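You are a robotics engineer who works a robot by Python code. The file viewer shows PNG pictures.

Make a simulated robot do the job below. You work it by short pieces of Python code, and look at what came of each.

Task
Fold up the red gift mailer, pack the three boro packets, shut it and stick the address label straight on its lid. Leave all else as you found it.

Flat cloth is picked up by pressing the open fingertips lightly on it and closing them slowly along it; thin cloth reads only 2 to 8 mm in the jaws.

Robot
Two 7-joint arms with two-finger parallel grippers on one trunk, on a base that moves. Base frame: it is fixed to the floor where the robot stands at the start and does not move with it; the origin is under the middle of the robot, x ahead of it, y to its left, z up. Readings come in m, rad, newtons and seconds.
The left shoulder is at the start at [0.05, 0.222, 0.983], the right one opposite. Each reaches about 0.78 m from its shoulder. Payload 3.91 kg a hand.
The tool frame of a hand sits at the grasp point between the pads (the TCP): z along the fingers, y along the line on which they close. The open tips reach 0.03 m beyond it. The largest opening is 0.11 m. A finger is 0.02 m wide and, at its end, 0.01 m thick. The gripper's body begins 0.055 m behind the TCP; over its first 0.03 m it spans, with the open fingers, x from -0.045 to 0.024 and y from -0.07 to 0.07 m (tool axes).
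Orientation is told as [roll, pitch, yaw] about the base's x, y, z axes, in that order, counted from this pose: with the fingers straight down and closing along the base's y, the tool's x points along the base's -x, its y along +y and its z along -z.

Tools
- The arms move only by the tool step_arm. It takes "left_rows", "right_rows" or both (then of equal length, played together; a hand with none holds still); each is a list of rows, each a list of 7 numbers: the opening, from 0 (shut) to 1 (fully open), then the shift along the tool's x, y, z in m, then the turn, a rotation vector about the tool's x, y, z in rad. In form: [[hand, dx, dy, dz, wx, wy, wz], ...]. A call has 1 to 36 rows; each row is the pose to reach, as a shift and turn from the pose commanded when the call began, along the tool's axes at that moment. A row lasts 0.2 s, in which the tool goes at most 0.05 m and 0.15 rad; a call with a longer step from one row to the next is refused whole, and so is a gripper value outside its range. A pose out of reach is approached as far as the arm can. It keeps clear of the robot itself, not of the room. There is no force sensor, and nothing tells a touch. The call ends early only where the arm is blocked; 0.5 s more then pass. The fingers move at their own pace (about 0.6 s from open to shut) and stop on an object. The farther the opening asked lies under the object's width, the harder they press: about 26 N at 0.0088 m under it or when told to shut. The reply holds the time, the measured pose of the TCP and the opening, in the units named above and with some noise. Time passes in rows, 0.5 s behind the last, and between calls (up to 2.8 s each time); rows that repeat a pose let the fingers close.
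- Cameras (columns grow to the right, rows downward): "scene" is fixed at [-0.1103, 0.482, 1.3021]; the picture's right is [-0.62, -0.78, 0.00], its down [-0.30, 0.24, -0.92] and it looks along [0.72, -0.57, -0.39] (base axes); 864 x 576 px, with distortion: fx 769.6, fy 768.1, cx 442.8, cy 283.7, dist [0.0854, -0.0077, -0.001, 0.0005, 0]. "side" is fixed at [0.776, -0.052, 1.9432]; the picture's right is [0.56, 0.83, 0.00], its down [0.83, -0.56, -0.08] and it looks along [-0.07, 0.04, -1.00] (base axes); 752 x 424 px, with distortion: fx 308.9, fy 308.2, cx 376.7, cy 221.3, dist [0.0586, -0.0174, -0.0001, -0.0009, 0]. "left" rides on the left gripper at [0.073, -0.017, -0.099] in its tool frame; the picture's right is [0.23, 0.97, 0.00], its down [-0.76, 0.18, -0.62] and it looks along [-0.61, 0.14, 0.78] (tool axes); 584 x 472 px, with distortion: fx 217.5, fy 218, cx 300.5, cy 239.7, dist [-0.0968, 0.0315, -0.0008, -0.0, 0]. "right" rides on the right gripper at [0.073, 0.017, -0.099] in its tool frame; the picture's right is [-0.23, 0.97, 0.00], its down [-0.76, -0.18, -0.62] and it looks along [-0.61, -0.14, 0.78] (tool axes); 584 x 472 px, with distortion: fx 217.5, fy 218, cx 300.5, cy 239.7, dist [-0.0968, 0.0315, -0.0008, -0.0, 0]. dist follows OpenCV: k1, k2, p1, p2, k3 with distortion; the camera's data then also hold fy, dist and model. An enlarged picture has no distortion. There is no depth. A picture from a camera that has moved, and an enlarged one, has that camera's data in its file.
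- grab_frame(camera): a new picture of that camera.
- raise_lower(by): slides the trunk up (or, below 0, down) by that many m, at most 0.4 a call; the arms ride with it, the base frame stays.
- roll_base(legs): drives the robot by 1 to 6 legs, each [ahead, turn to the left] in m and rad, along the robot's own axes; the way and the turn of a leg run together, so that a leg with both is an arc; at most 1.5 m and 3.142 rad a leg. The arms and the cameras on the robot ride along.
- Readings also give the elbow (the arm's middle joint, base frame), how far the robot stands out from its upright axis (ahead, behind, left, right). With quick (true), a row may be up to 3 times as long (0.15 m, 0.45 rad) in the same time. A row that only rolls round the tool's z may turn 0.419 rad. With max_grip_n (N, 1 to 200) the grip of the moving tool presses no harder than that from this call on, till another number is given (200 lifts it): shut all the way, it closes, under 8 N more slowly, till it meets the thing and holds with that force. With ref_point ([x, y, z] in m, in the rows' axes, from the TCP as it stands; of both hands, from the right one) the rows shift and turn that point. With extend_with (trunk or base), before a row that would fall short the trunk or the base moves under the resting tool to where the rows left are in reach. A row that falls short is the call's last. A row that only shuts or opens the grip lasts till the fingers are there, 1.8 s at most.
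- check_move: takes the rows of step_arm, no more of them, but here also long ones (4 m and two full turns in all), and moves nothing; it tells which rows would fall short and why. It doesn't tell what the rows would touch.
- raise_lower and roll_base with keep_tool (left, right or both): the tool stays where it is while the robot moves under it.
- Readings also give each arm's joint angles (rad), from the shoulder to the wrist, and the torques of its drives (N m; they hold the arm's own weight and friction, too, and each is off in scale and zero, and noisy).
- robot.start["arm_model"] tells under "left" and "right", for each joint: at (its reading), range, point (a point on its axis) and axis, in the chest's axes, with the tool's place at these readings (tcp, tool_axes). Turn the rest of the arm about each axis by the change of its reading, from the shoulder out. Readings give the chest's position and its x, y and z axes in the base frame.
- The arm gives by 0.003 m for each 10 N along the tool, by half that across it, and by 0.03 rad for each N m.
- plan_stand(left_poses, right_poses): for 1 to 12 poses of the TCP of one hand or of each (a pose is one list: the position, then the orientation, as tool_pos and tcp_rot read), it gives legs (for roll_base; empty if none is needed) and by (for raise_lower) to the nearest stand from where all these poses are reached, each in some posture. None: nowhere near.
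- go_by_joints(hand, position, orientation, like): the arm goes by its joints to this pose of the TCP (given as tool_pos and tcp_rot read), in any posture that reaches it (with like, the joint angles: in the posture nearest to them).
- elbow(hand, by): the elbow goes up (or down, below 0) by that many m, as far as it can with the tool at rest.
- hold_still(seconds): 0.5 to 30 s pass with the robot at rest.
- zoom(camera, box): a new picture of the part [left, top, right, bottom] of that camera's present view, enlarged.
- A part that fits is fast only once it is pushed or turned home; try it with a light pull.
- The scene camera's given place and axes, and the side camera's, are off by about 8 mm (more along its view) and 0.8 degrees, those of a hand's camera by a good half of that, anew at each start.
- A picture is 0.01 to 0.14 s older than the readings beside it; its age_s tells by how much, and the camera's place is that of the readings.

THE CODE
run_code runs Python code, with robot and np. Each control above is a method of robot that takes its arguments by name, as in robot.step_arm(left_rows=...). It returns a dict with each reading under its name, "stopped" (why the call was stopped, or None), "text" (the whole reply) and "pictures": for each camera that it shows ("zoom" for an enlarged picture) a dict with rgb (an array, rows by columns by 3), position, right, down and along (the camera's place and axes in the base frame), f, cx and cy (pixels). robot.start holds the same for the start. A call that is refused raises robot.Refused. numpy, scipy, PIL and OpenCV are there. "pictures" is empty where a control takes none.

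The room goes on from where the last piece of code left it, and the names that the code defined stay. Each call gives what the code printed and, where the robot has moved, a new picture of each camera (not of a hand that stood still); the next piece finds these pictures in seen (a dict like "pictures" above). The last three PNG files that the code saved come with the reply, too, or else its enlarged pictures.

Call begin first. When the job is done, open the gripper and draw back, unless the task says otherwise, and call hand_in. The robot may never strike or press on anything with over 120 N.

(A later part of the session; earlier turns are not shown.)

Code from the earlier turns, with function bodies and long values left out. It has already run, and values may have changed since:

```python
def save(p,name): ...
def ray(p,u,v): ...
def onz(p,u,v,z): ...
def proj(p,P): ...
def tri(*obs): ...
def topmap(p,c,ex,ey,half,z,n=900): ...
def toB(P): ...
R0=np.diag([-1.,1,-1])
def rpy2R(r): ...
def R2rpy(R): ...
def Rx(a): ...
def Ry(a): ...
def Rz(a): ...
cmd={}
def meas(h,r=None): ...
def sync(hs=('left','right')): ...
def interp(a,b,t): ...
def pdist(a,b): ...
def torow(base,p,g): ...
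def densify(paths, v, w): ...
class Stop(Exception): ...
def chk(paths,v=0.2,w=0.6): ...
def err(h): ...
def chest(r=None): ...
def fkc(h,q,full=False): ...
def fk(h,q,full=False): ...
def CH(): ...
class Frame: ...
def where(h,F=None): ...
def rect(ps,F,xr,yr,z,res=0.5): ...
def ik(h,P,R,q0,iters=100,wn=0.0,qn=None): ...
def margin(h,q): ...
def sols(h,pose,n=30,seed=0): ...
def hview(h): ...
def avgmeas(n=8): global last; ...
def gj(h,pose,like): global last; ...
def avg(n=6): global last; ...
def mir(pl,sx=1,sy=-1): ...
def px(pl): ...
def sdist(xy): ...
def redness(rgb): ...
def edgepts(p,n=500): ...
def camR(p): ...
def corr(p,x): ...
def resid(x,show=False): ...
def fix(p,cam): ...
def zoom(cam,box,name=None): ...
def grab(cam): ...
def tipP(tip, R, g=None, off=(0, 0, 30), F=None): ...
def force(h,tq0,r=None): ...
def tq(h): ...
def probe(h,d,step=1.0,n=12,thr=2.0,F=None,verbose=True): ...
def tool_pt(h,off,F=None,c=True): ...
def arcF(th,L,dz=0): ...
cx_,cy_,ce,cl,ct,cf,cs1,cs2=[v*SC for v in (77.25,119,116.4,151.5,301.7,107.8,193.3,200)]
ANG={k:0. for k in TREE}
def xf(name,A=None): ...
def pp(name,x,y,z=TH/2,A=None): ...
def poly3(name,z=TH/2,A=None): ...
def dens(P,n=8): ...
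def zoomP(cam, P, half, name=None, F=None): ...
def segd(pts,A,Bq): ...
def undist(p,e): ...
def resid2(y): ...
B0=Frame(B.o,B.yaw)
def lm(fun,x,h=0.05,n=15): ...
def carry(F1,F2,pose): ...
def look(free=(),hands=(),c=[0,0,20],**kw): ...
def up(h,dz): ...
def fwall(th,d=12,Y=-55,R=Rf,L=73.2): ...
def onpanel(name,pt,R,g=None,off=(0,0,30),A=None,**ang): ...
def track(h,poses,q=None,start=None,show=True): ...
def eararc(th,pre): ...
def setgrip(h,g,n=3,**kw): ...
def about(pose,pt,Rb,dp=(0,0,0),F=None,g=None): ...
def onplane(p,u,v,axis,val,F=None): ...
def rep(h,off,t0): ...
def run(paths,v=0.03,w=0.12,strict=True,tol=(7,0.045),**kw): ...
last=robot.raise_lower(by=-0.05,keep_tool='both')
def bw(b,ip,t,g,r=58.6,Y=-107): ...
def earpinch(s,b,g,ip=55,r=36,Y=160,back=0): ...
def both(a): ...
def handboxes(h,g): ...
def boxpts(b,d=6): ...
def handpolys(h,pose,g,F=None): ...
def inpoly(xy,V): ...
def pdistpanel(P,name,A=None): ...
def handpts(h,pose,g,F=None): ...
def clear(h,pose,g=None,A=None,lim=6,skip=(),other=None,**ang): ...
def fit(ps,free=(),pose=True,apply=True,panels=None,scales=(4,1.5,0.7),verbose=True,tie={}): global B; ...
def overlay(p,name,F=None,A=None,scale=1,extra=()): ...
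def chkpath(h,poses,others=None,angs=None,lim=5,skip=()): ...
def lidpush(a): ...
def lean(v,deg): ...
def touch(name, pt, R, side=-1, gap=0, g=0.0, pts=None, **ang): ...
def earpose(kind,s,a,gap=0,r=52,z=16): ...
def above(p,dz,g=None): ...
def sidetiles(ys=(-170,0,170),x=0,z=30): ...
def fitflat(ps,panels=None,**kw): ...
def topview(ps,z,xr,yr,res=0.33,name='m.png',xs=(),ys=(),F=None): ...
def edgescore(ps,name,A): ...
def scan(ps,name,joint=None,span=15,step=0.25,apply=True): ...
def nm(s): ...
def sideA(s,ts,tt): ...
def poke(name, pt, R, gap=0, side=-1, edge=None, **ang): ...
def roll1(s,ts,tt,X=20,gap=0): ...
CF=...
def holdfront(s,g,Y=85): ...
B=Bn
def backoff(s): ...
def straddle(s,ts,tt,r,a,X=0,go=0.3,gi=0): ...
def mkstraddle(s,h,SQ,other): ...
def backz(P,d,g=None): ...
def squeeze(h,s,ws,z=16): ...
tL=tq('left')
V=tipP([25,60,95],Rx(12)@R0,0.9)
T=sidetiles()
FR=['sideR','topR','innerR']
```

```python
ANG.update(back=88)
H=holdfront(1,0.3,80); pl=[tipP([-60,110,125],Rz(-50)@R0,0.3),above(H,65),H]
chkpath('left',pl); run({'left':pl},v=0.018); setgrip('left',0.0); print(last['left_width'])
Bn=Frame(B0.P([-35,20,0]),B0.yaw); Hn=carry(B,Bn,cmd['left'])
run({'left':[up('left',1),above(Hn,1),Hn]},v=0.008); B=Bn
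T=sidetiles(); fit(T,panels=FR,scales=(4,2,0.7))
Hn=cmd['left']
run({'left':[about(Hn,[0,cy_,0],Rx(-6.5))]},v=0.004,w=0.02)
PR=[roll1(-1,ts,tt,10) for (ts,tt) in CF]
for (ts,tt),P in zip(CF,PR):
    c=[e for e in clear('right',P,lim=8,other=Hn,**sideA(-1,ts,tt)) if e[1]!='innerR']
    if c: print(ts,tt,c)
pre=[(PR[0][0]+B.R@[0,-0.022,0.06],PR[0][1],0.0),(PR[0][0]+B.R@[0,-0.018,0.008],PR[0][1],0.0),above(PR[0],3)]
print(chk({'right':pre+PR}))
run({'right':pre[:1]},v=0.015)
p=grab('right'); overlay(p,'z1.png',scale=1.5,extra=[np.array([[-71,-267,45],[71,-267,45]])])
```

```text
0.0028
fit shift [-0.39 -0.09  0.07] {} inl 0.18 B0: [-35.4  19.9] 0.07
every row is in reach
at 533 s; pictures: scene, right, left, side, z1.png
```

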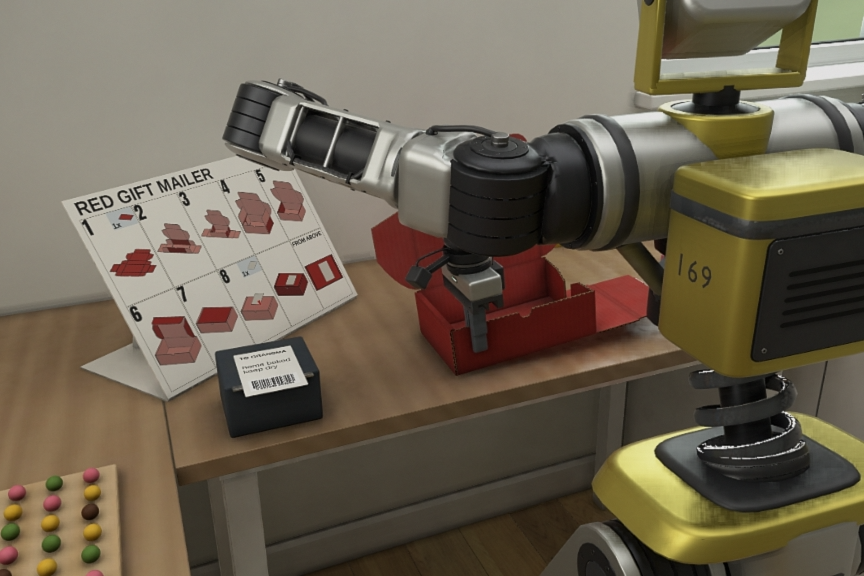

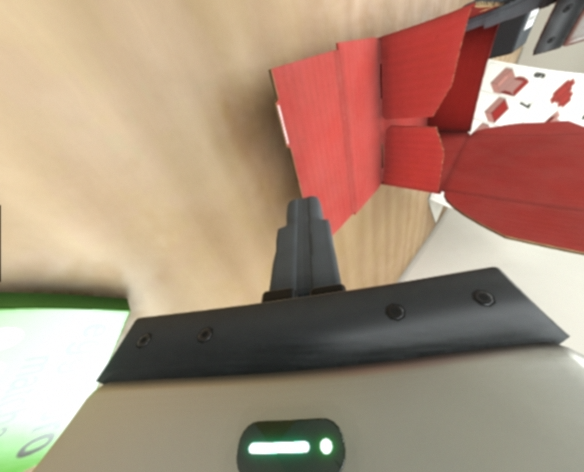

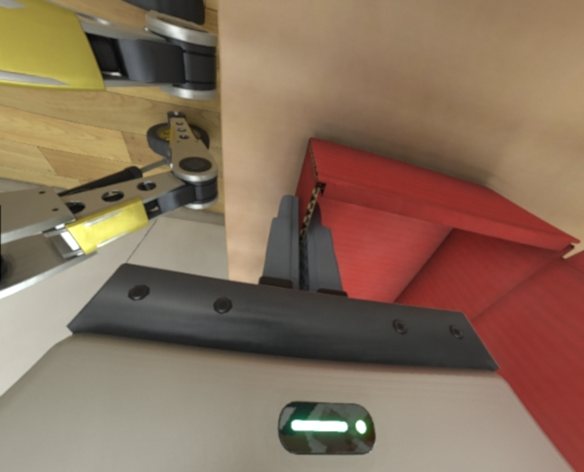

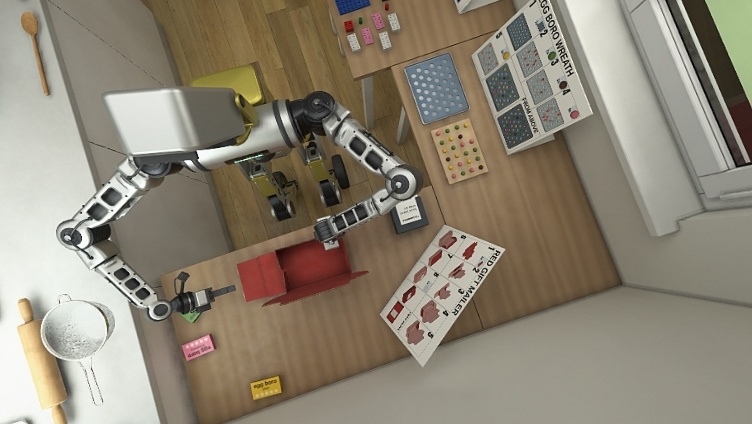

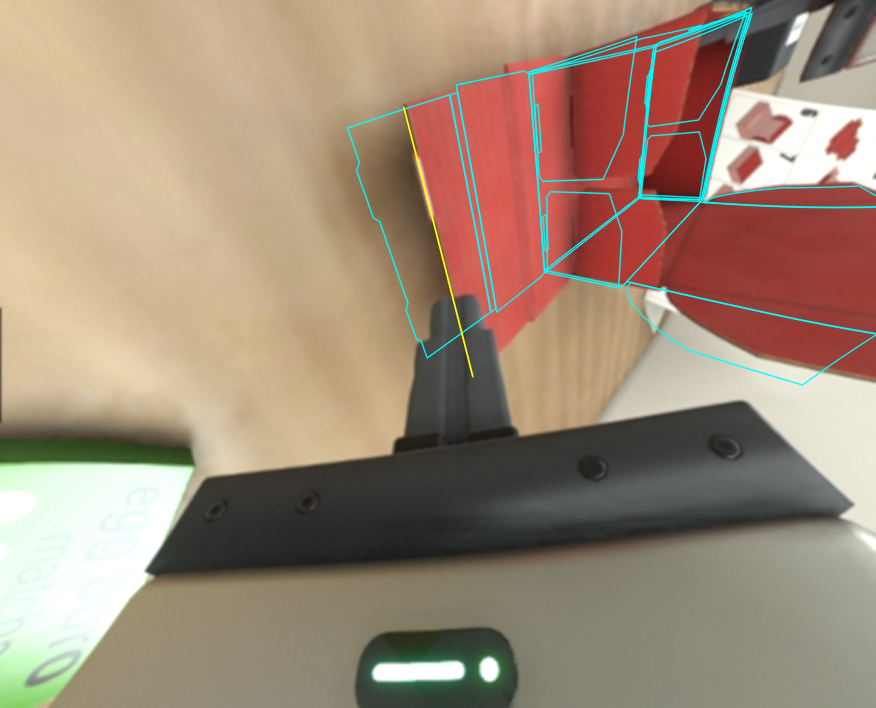

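```python
run({'right':pre[1:]},v=0.008)
run({'left':[Hn]},v=0.004,w=0.02)
run({'right':PR[1:6]},v=0.006,w=0.05)
ANG.update(sideA(-1,65,18)); overlay(grab('right'),'z1.png',scale=1.5)
run({'right':PR[6:12]},v=0.005,w=0.05)
ANG.update(sideA(-1,*CF[11])); p=zoomP('scene',[0,-80,50],130); overlay(p,'z2.png'); overlay(grab('right'),'z3.png',scale=1.5)
```

```text
at 549 s; pictures: scene, right, left, side, z1.png, z2.png, z3.png
```

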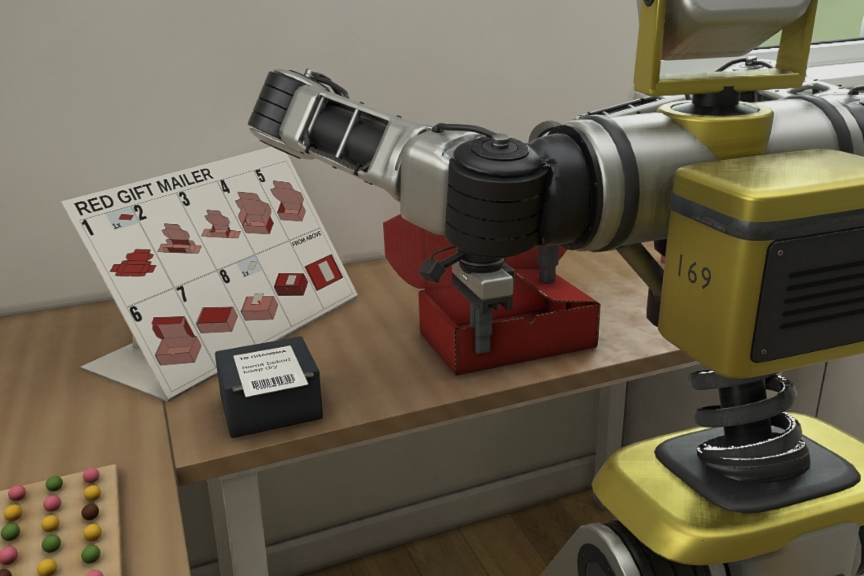

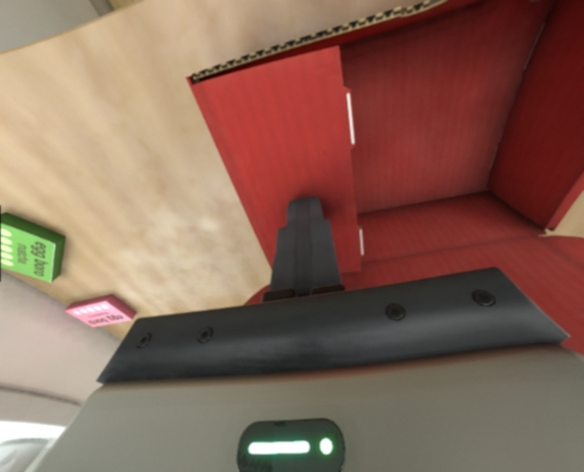

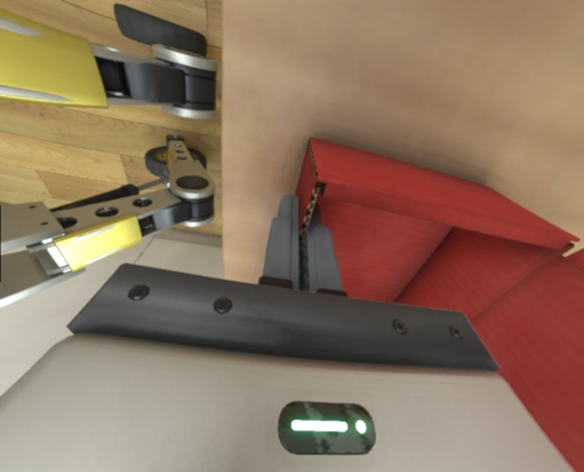

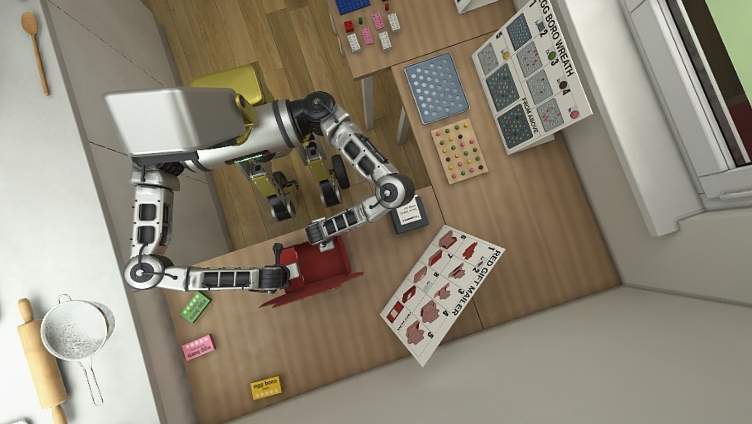

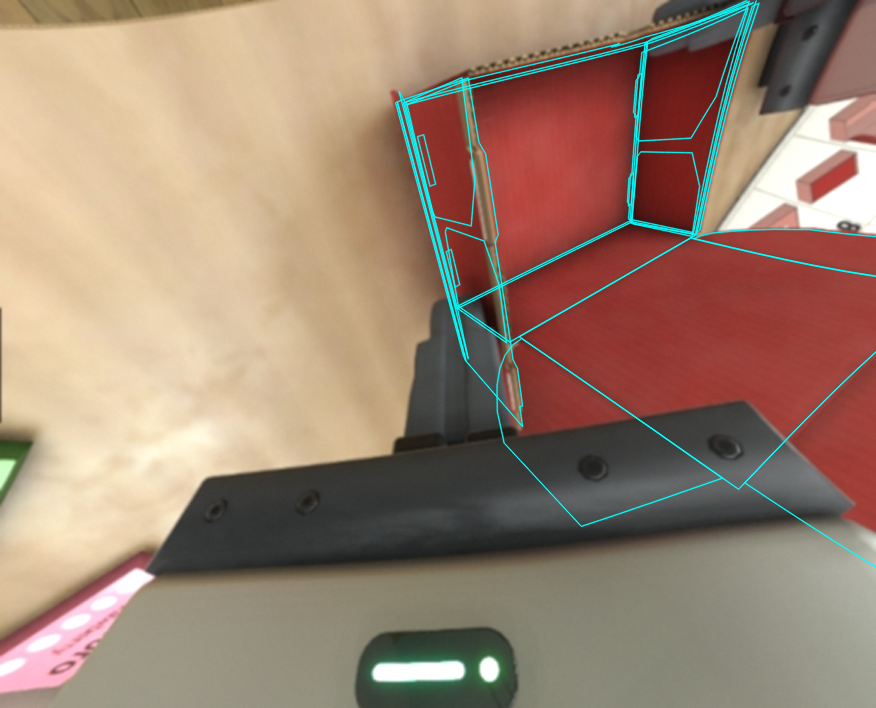

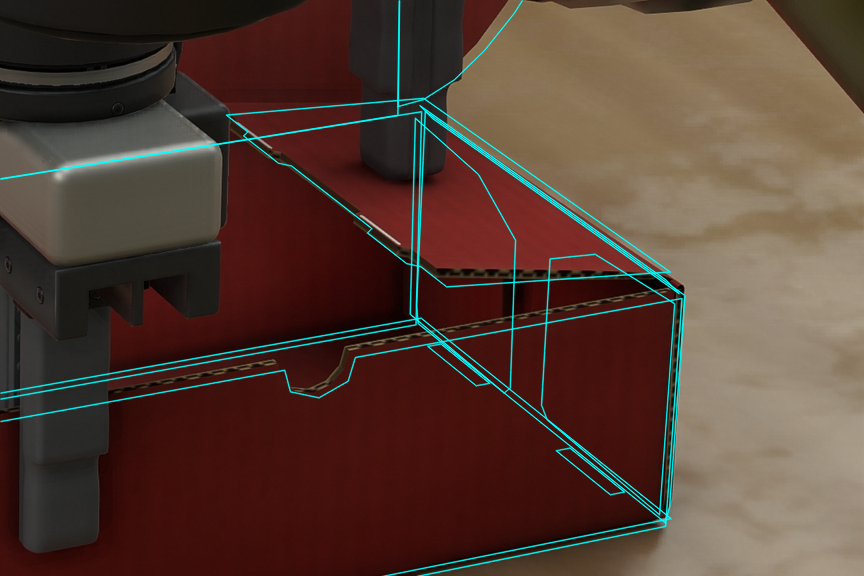

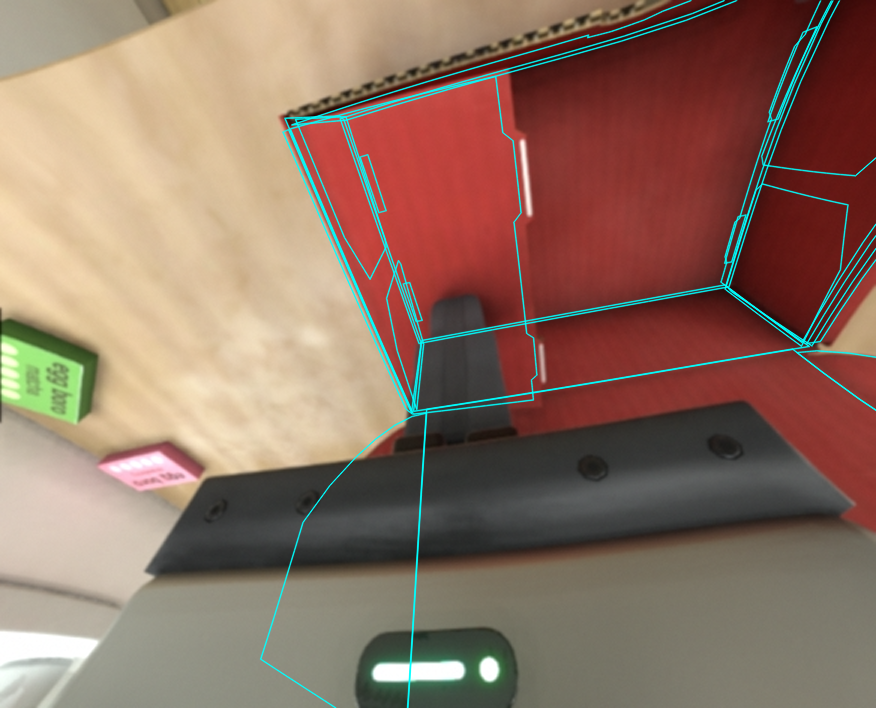

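```python
run({'right':PR[12:15]},v=0.004,w=0.05)
overlay(grab('right'),'z1.png',scale=1.5,A={**ANG,**sideA(-1,88,117)})
run({'right':backoff(-1)},v=0.006,w=0.06)
run({'right':[(cmd['right'][0]+B.R@[0,-0.04,0.02],cmd['right'][1])]},v=0.015)
ANG.update(sideA(-1,67,71))
overlay(grab('right'),'z2.png',scale=1.5); overlay(zoomP('scene',[0,-80,70],150),'z3.png')
```

```text
at 559 s; pictures: scene, right, side, z1.png, z2.png, z3.png
```

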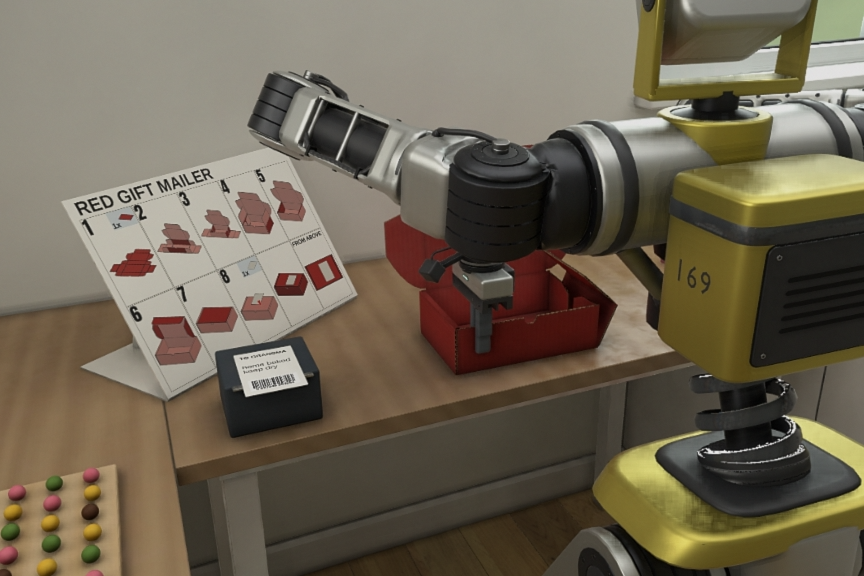

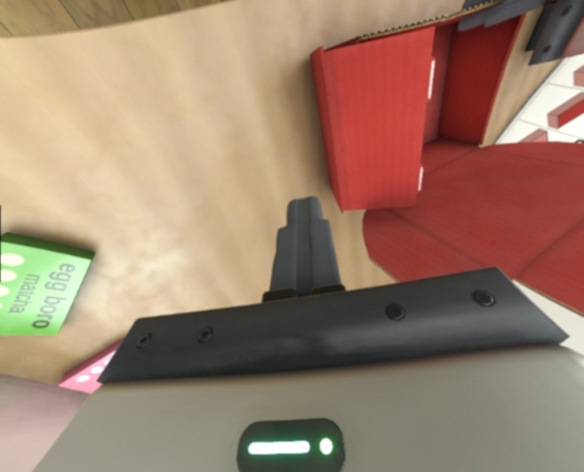

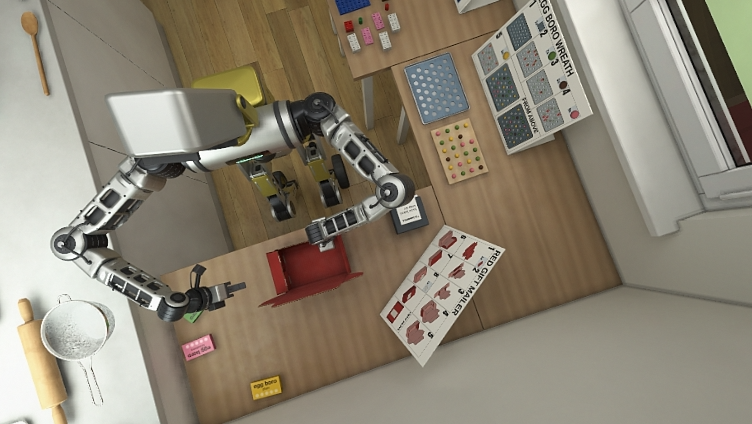

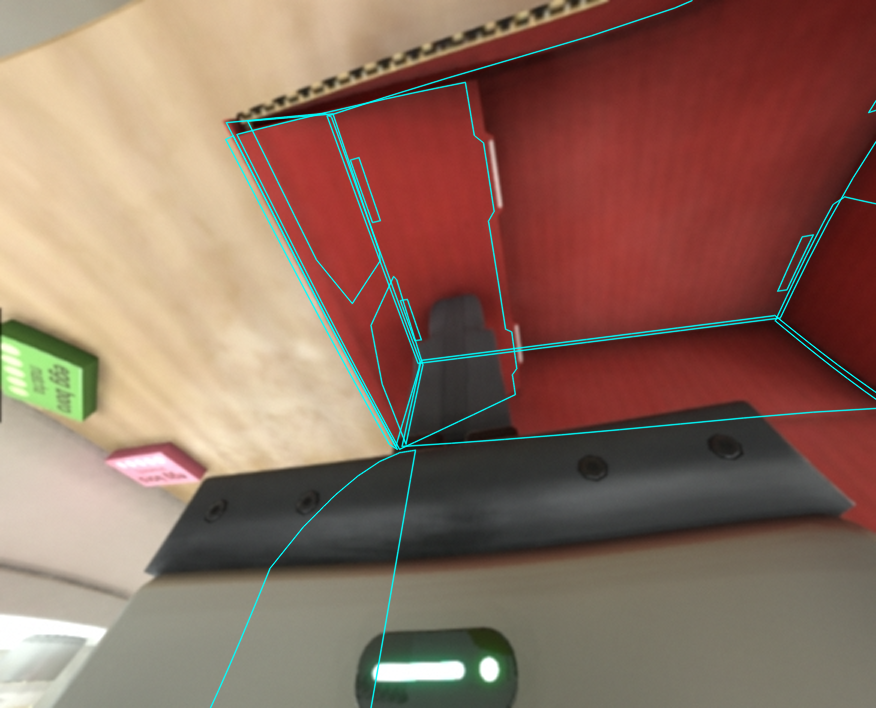

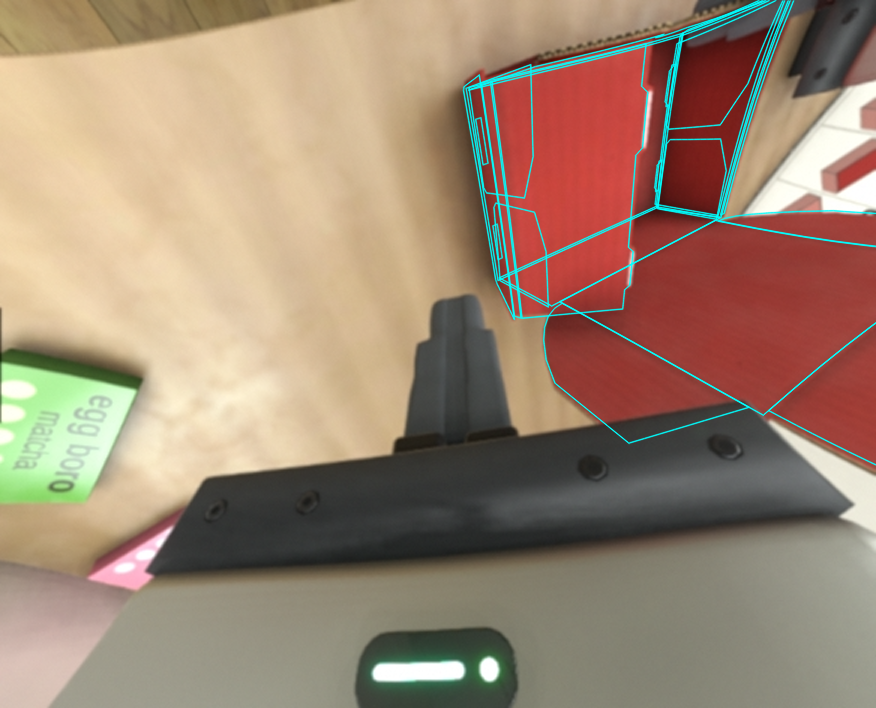

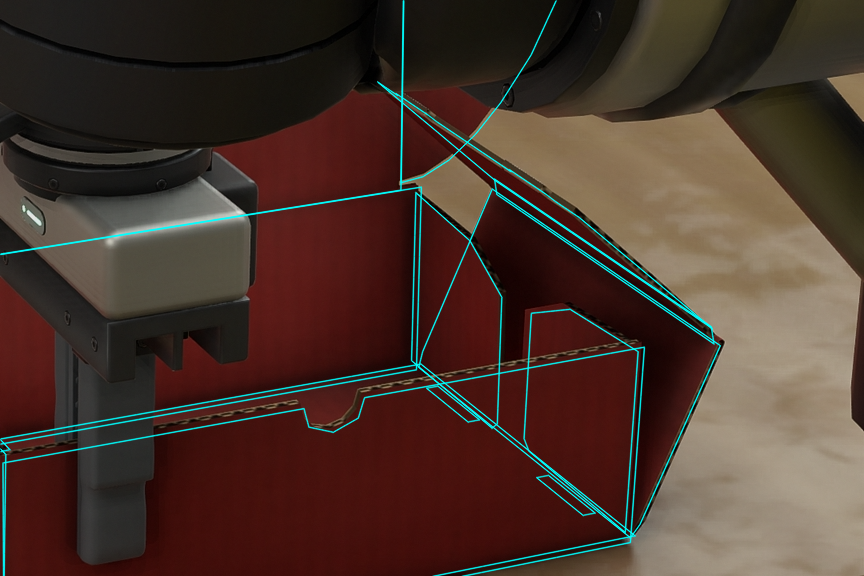

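```python
SQ2=[(68,70,56,56,6,8),(70,70,57,56,0,4),(80,70,59,55,0,3),(89,72,61,54,0,1),(90,86,60,55,.3,0),(90,100,56,56,.3,0),(90,113,49,57,.3,0),(90,125,41,59,.5,0),(90,138,30,61,.7,0),(90,148,21,64,.7,0),(90,156,14,66,.7,0),(90,160,12,66,.7,0)]
ST=mkstraddle(-1,'right',SQ2,cmd['left'])
pre=[backz(ST[0],55,0.8),ST[0]]
chkpath('right',pre,cmd['left']); t=chk({'right':pre+ST}); print(t)
if 'every' in t:
    run({'right':pre},v=0.012,w=0.08)
    run({'right':ST[1:6]},v=0.004,w=0.04)
    run({'right':ST[6:]},v=0.003,w=0.04); print(last['right_width'],(B.R.T@err('right')[0]).round(1),tool_pt('right',(0,0,29),c=False))
    ANG.update(sideA(-1,90,160)); p=zoomP('scene',[0,-80,50],130); overlay(p,'z2.png'); p=zoom('right',[130,20,470,295],'z3.png')
```

```text
68 70 62 79 []
70 70 60 73 [('tipm', 'sideR', -0.6)]
80 70 48 70 [('tipp', 'innerR', 2.0), ('tipm', 'sideR', -0.6)]
89 72 35 67 [('tipp', 'innerR', 0.0), ('tipm', 'earFR', 2.3), ('tipm', 'sideR', -0.6)]
90 86 21 65 [('tipp', 'innerR', -1.0), ('tipm', 'earFR', 1.2), ('tipm', 'sideR', -0.1)]
90 100 12 64 [('tipp', 'innerR', -0.9), ('tipm', 'earFR', 1.0), ('tipm', 'sideR', 0.1)]
90 113 7 61 [('tipp', 'innerR', -0.9), ('tipm', 'earFR', 1.1), ('tipm', 'sideR', 0.2)]
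90 125 3 57 [('tipp', 'innerR', -0.8), ('tipm', 'earFR', 1.3), ('tipm', 'sideR', 0.4), ('finm', 'sideR', 1.9)]
90 138 2 50 [('tipp', 'innerR', -0.6), ('tipm', 'earFR', 1.6), ('tipm', 'sideR', 0.7), ('finm', 'earFR', 2.5), ('finm', 'sideR', 1.6)]
90 148 1 44 [('tipp', 'innerR', -0.5), ('tipm', 'earFR', 1.6), ('tipm', 'sideR', 0.7), ('finm', 'earFR', 2.2), ('finm', 'sideR', 1.3)]
90 156 2 37 [('tipp', 'innerR', -0.4), ('tipm', 'earFR', 1.6), ('tipm', 'sideR', 0.7), ('finm', 'earFR', 2.6), ('finm', 'sideR', 1.7)]
90 160 2 33 [('tipp', 'innerR', -0.3), ('tipm', 'earFR', 1.6), ('tipm', 'sideR', 0.7), ('finm', 'earFR', 2.7), ('finm', 'sideR', 1.8)]
1 {('tipm', 'sideR'): 4.4}
every row is in reach
0.0324 [1.5 0.8 0.2] [   1.4162 -103.0941   14.2845]
at 573 s; pictures: scene, right, side, z2.png, z3.png
```

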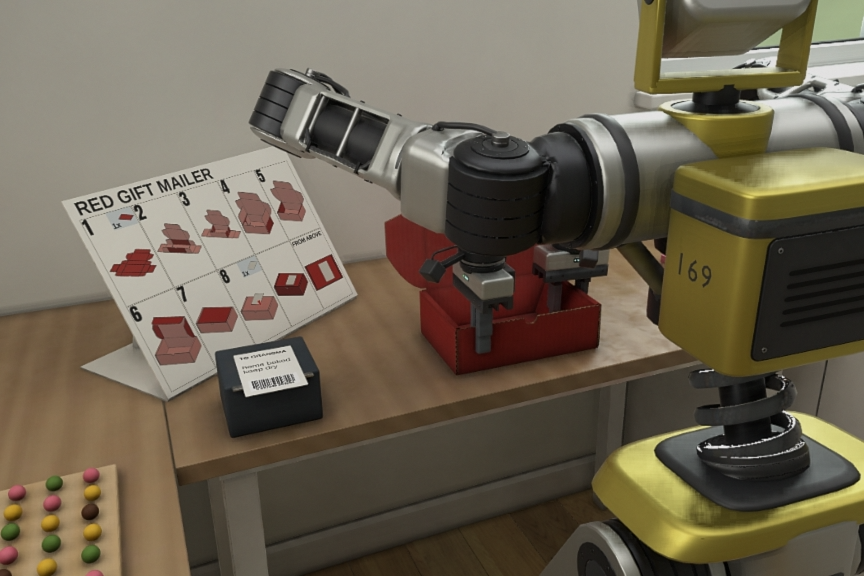

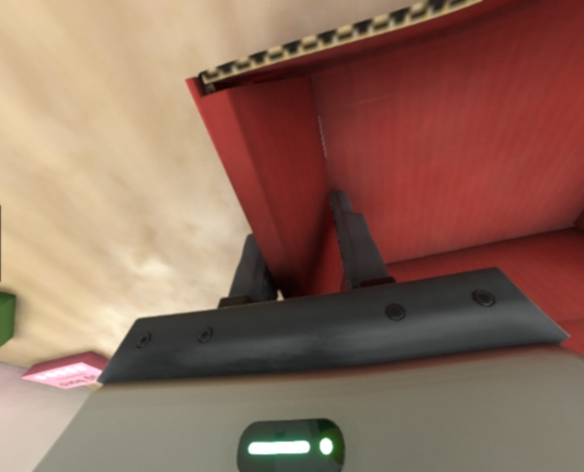

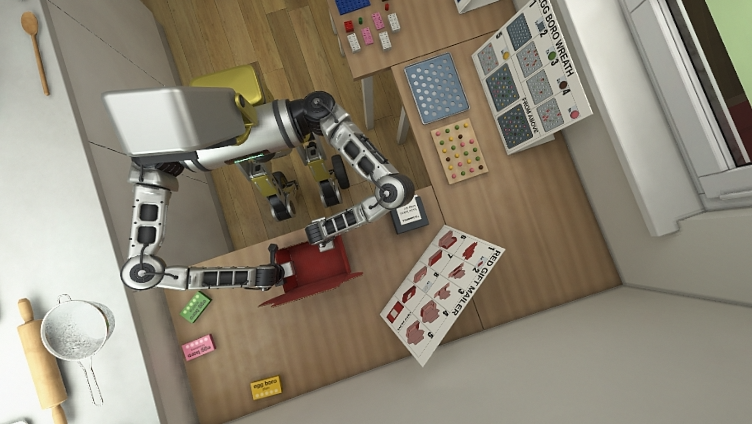

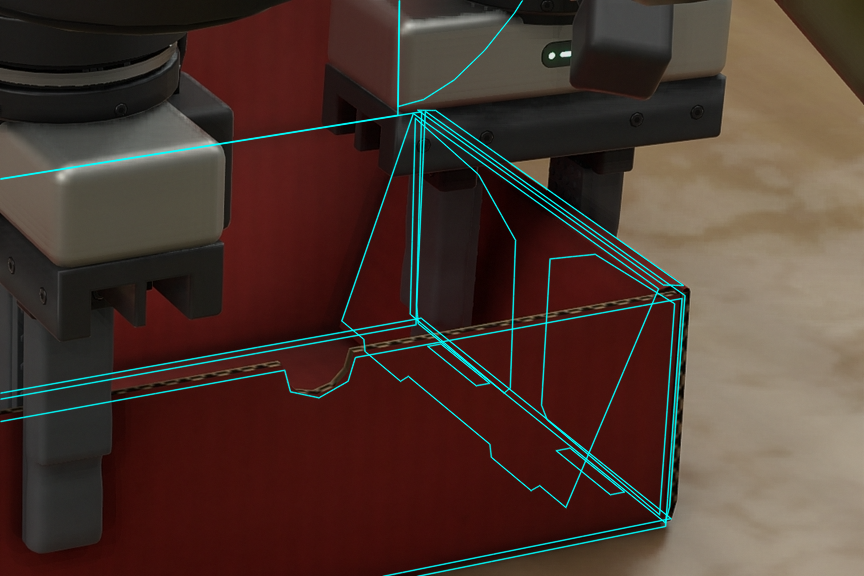

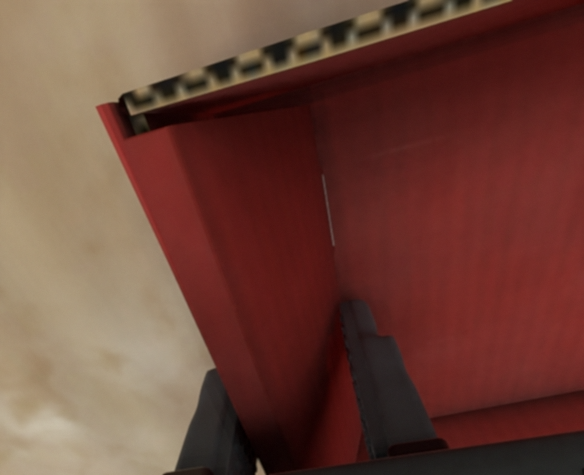

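```python
def lock(h,s,z,t0=2.0):
    t=t0; w=last[h+'_width']*1000; wc=w
    for i in range(16):
        wc=max(0,wc-4); we=max(9.3,min(w,max(wc+1,w-3)))
        run({h:[tipP([0,s*(119.5-we/2),z],Rx(-s*t)@R0,wc/110,(0,0,29))]*2},v=0.003)
        w2=last[h+'_width']*1000; e=B.R.T@err(h)[0]; print(round(wc,1),round(t,1),round(w2,1),e.round(1))
        if w2<10: return True
        lim=np.degrees(np.arctan((w2-9)/66))
        if w2-wc>6 and w-w2<1.5: t+=1.5
        t=min(t,lim); w=w2
    return False
print(lock('right',-1,12.5))
p=zoomP('scene',[0,-80,50],130); save(p,'z2.png'); p=zoom('right',[130,20,470,295],'z3.png')
```

```text
28.4 2.0 30.6 [0.3 0.1 0.9]
24.4 2.0 28.2 [-0.8  0.5  1.4]
20.4 2.0 26.9 [-0.8  0.3  1.1]
16.4 3.5 22.4 [ 0.6 -0.1  0.3]
12.4 3.5 20.5 [0.4 1.5 0.8]
8.4 3.5 18.9 [0.7 0.1 1.6]
4.4 3.5 18.2 [0.7 0.4 1.6]
0.4 5.0 14.6 [-0.8  0.4  1.2]
0 4.8 14.5 [-0.8  1.9  1.2]
0 4.8 14.4 [-0.8  1.8  1.2]
0 4.7 14.1 [-0.7  1.8  2.5]
0 4.4 14.1 [-0.6  1.4  2.4]
0 4.4 14.0 [-0.5  1.3  2.4]
0 4.3 14.2 [-0.4  1.4  2.5]
0 4.5 13.7 [0.5 1.1 1.3]
0 4.1 13.5 [0.4 1.3 1.2]
False
at 582 s; pictures: scene, right, side, z2.png, z3.png
```

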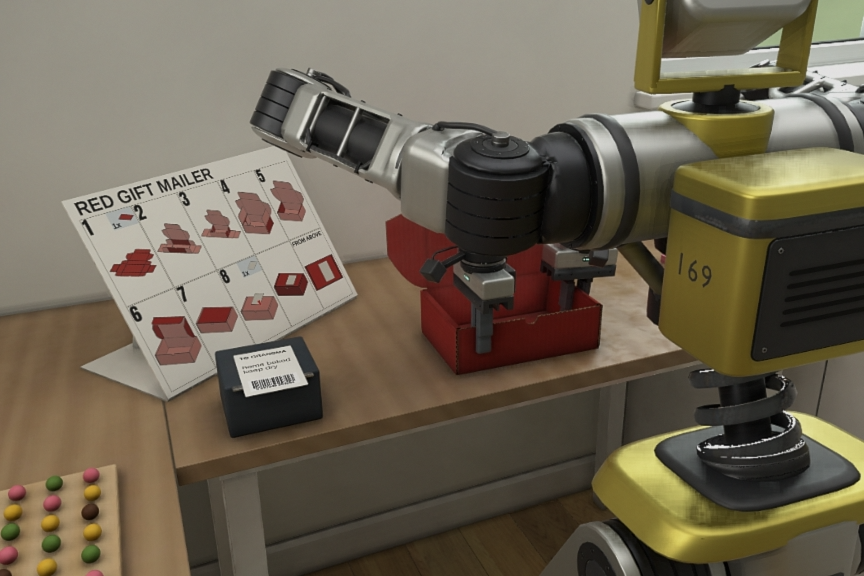

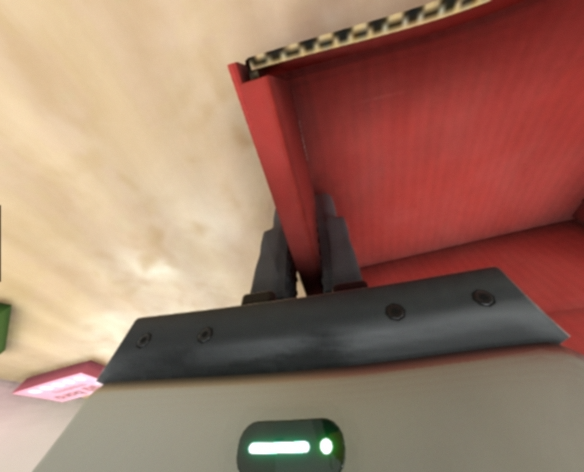

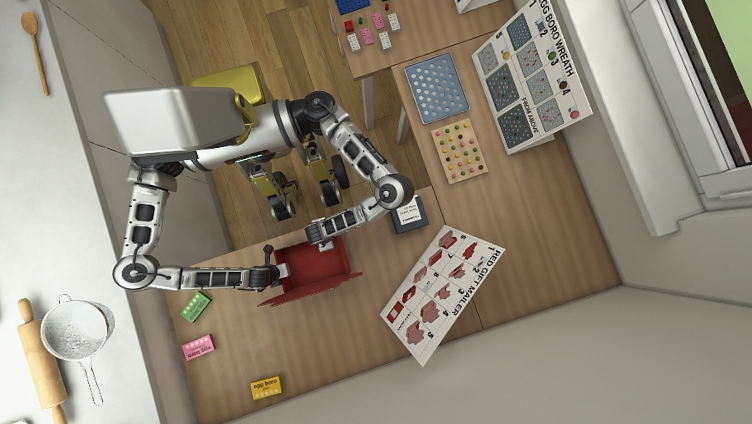

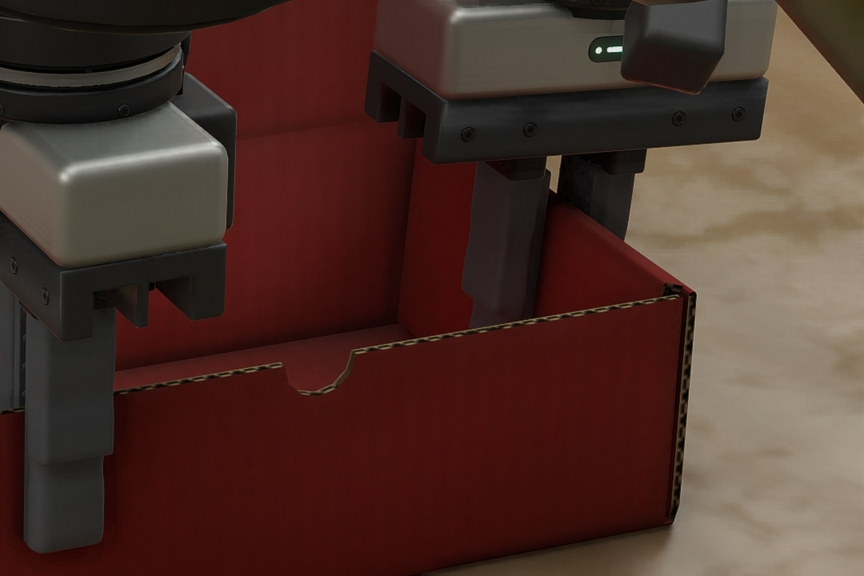

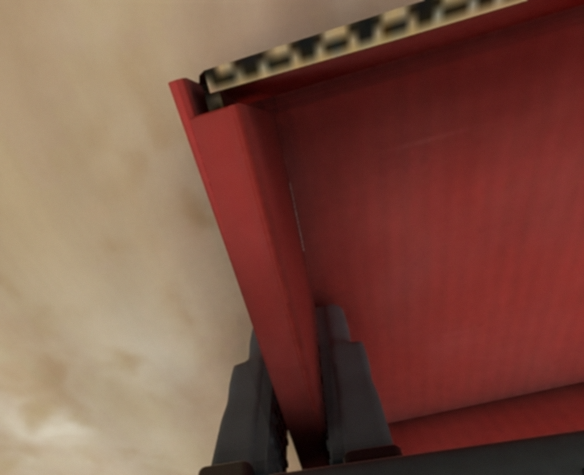

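```python
run({'right':[tipP([0,-111.5,14],Rx(2)@R0,0.17,(0,0,29))]*2+[tipP([0,-111,14],R0,0.19,(0,0,29))]*2})
run({'right':[tipP([0,-111,7.5],R0,0.19,(0,0,29))]},v=0.004); print((B.R.T@err('right')[0]).round(1),last['right_width'])
for y,g in ((112,0.12),(113,0.0),(114,0.0),(114.8,0.0)):
    run({'right':[tipP([0,-y,7.5],R0,g,(0,0,29))]*3}); print(y,round(last['right_width']*1000,1),(B.R.T@err('right')[0]).round(1),(B.R.T@err('right')[1]).round(3))
p=zoomP('scene',[0,-80,50],130); save(p,'z2.png'); p=zoom('right',[190,40,410,218],'z3.png')
```

```text
[-0.6  1.4  0.2] 0.0206
112 14.9 [ 0.9  1.6 -0.5] [ 0.001 -0.001 -0.003]
113 8.8 [ 1.2 -0.8  0.1] [-0.    -0.002 -0.   ]
114 8.8 [ 0.9 -0.3  0.2] [-0.    -0.002 -0.003]
114.8 8.8 [-0.1  0.2  0.5] [ 0.002 -0.004 -0.003]
at 588 s; pictures: scene, right, side, z2.png, z3.png
```

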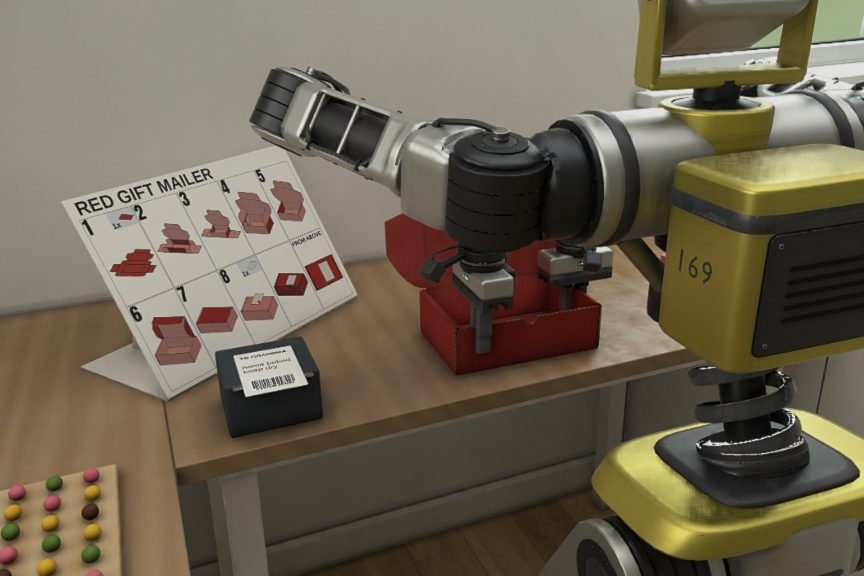

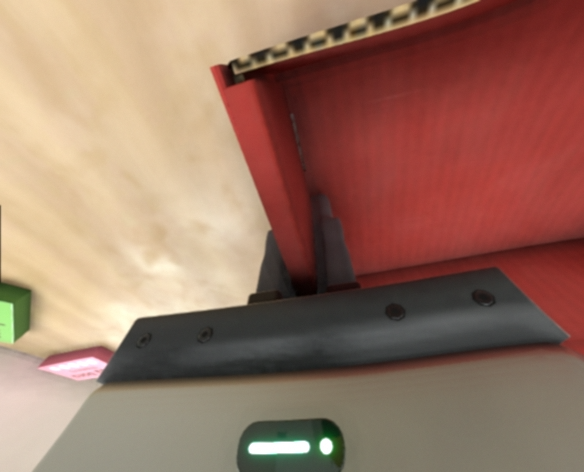

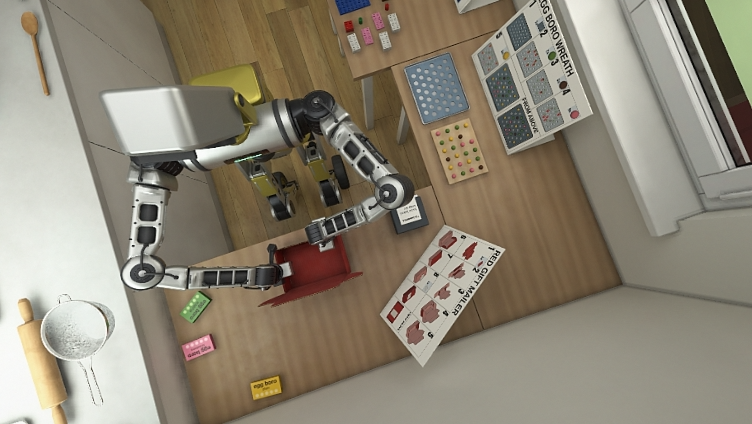

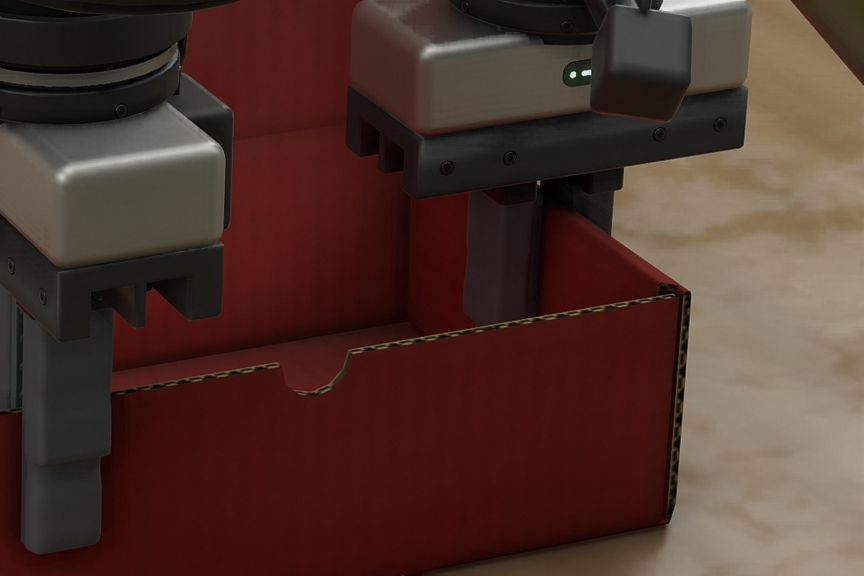

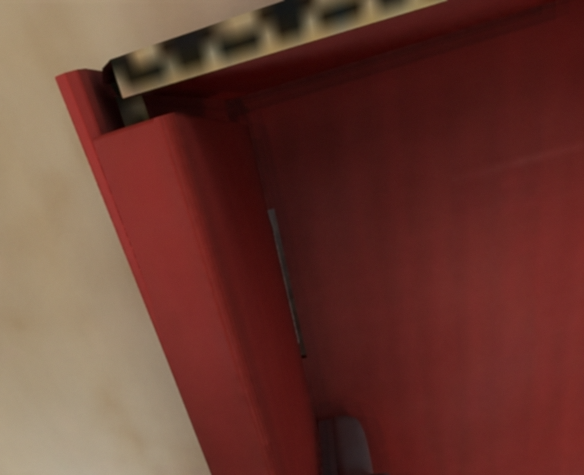

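```python
for w in (5,8.3,11.5,19,33):
    setgrip('right',w/110)
p=zoom('right',[190,40,410,218],'z1.png')
ANG.update(sideA(-1,90,180))
run({'right':[tipP([0,-114,92],R0,0.3)]},v=0.012); run({'right':[tipP([0,-111,90],R0,0.0)]*3})
run({'right':[tipP([0,-111,82],R0,0.0)]},v=0.005); tR=tq('right')
for z in (78,75,72,69,67):
    run({'right':[tipP([0,-111,z],R0,0.0)]},tol=(12,0.05)); print(z,tool_pt('right',(0,0,30),c=False).round(1),force('right',tR).round(1))
run({'right':[tipP([0,-111,95],R0,0.0)]},v=0.008)
p3=zoomP('scene',[-74,-113,72],35,'z2.png')
V=tipP([25,-62,95],Rx(-10)@R0,0.9); chkpath('right',[V],cmd['left']); run({'right':[V]},v=0.015)
p=zoomP('right',[0,-108,5],70,'z3.png')
```

```text
78 [  -0.4 -110.    78.3] [ 0.1  0.2 -0.5]
75 [  -0.3 -111.4   75.8] [-2.1  0.9  4.2]
72 [  -0.3 -111.4   75.5] [-2.6  0.3  9.3]
69 [  -1.  -109.9   75.7] [-3.6 -0.1 14.5]
67 [  -1.  -109.9   75.6] [-4.  -0.7 17.8]
0 {('otherhand',): 19.2}
at 601 s; pictures: scene, right, side, z1.png, z2.png, z3.png
```

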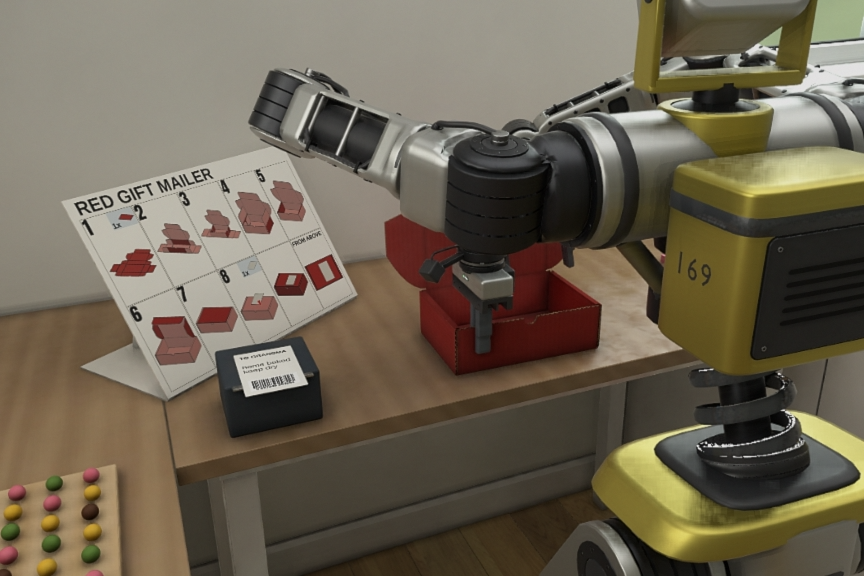

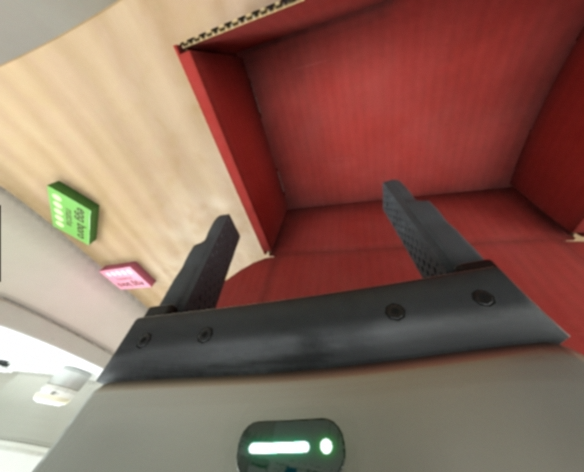

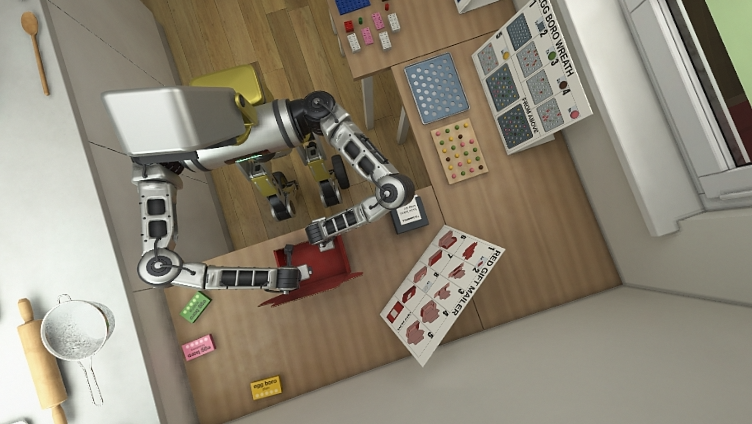

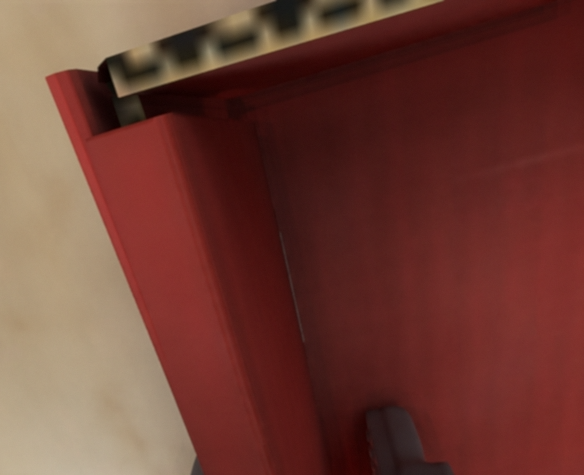

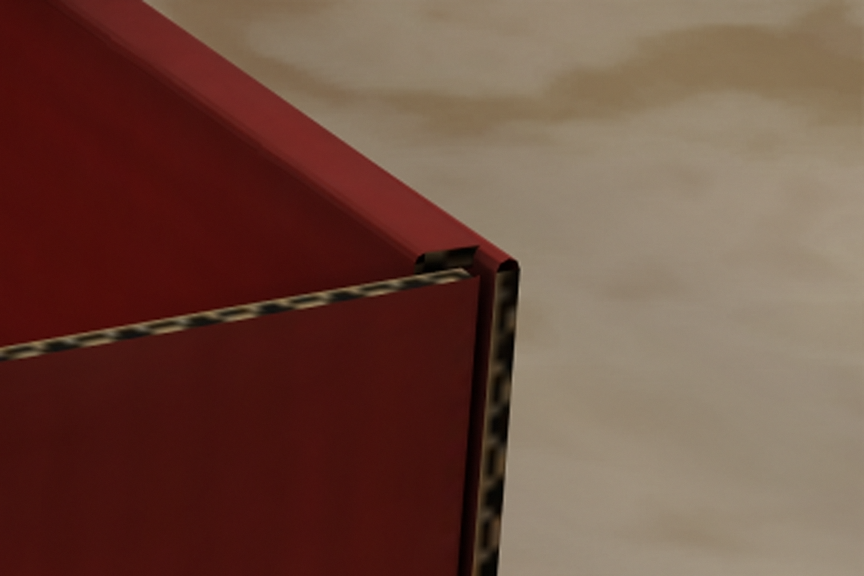

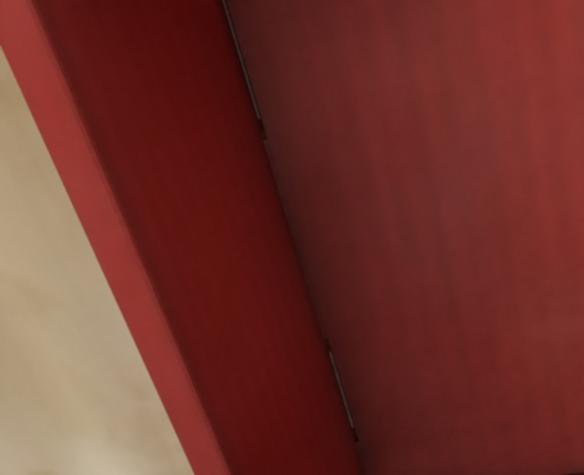

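```python
import inspect
for c in ['scene','side','left','right']:
    p=grab(c); save(p['rgb'],c+'.png') if False else None
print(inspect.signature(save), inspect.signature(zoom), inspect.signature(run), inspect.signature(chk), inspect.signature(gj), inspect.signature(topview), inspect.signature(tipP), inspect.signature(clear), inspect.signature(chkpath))
print(where('left') if True else None); print(where('right'))
print(ANG)
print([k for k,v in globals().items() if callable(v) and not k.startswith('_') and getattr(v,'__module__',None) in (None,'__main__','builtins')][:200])
```

```text
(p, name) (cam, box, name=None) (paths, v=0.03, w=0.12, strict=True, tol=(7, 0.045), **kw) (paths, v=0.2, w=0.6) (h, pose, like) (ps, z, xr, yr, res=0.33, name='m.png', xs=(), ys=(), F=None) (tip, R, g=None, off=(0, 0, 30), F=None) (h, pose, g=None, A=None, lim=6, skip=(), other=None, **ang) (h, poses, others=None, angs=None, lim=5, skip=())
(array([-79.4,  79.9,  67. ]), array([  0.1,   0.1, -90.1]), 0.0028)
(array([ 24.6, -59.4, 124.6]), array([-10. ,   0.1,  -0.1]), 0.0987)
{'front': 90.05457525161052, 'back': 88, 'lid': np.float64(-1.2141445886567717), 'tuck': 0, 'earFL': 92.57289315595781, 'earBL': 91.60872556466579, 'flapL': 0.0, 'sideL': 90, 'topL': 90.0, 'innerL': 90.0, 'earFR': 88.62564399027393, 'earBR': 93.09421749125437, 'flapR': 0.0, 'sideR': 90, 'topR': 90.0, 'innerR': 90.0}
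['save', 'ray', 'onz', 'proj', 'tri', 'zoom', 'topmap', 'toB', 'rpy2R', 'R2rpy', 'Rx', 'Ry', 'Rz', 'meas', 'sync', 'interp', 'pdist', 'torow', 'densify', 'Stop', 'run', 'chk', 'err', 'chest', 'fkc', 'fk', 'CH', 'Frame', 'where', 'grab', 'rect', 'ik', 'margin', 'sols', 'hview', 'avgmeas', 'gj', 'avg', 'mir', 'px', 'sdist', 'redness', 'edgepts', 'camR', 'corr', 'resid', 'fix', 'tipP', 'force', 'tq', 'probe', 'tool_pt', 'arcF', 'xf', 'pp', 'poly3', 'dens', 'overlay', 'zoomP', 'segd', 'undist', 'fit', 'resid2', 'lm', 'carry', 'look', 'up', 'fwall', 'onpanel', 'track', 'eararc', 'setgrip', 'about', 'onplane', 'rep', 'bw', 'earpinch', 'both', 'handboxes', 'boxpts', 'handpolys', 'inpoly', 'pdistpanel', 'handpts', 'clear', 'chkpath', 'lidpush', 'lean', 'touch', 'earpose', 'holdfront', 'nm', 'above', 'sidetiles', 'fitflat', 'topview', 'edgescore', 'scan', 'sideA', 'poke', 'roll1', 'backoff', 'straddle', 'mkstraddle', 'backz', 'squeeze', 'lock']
at 601 s; pictures: none, as the robot has not moved
```

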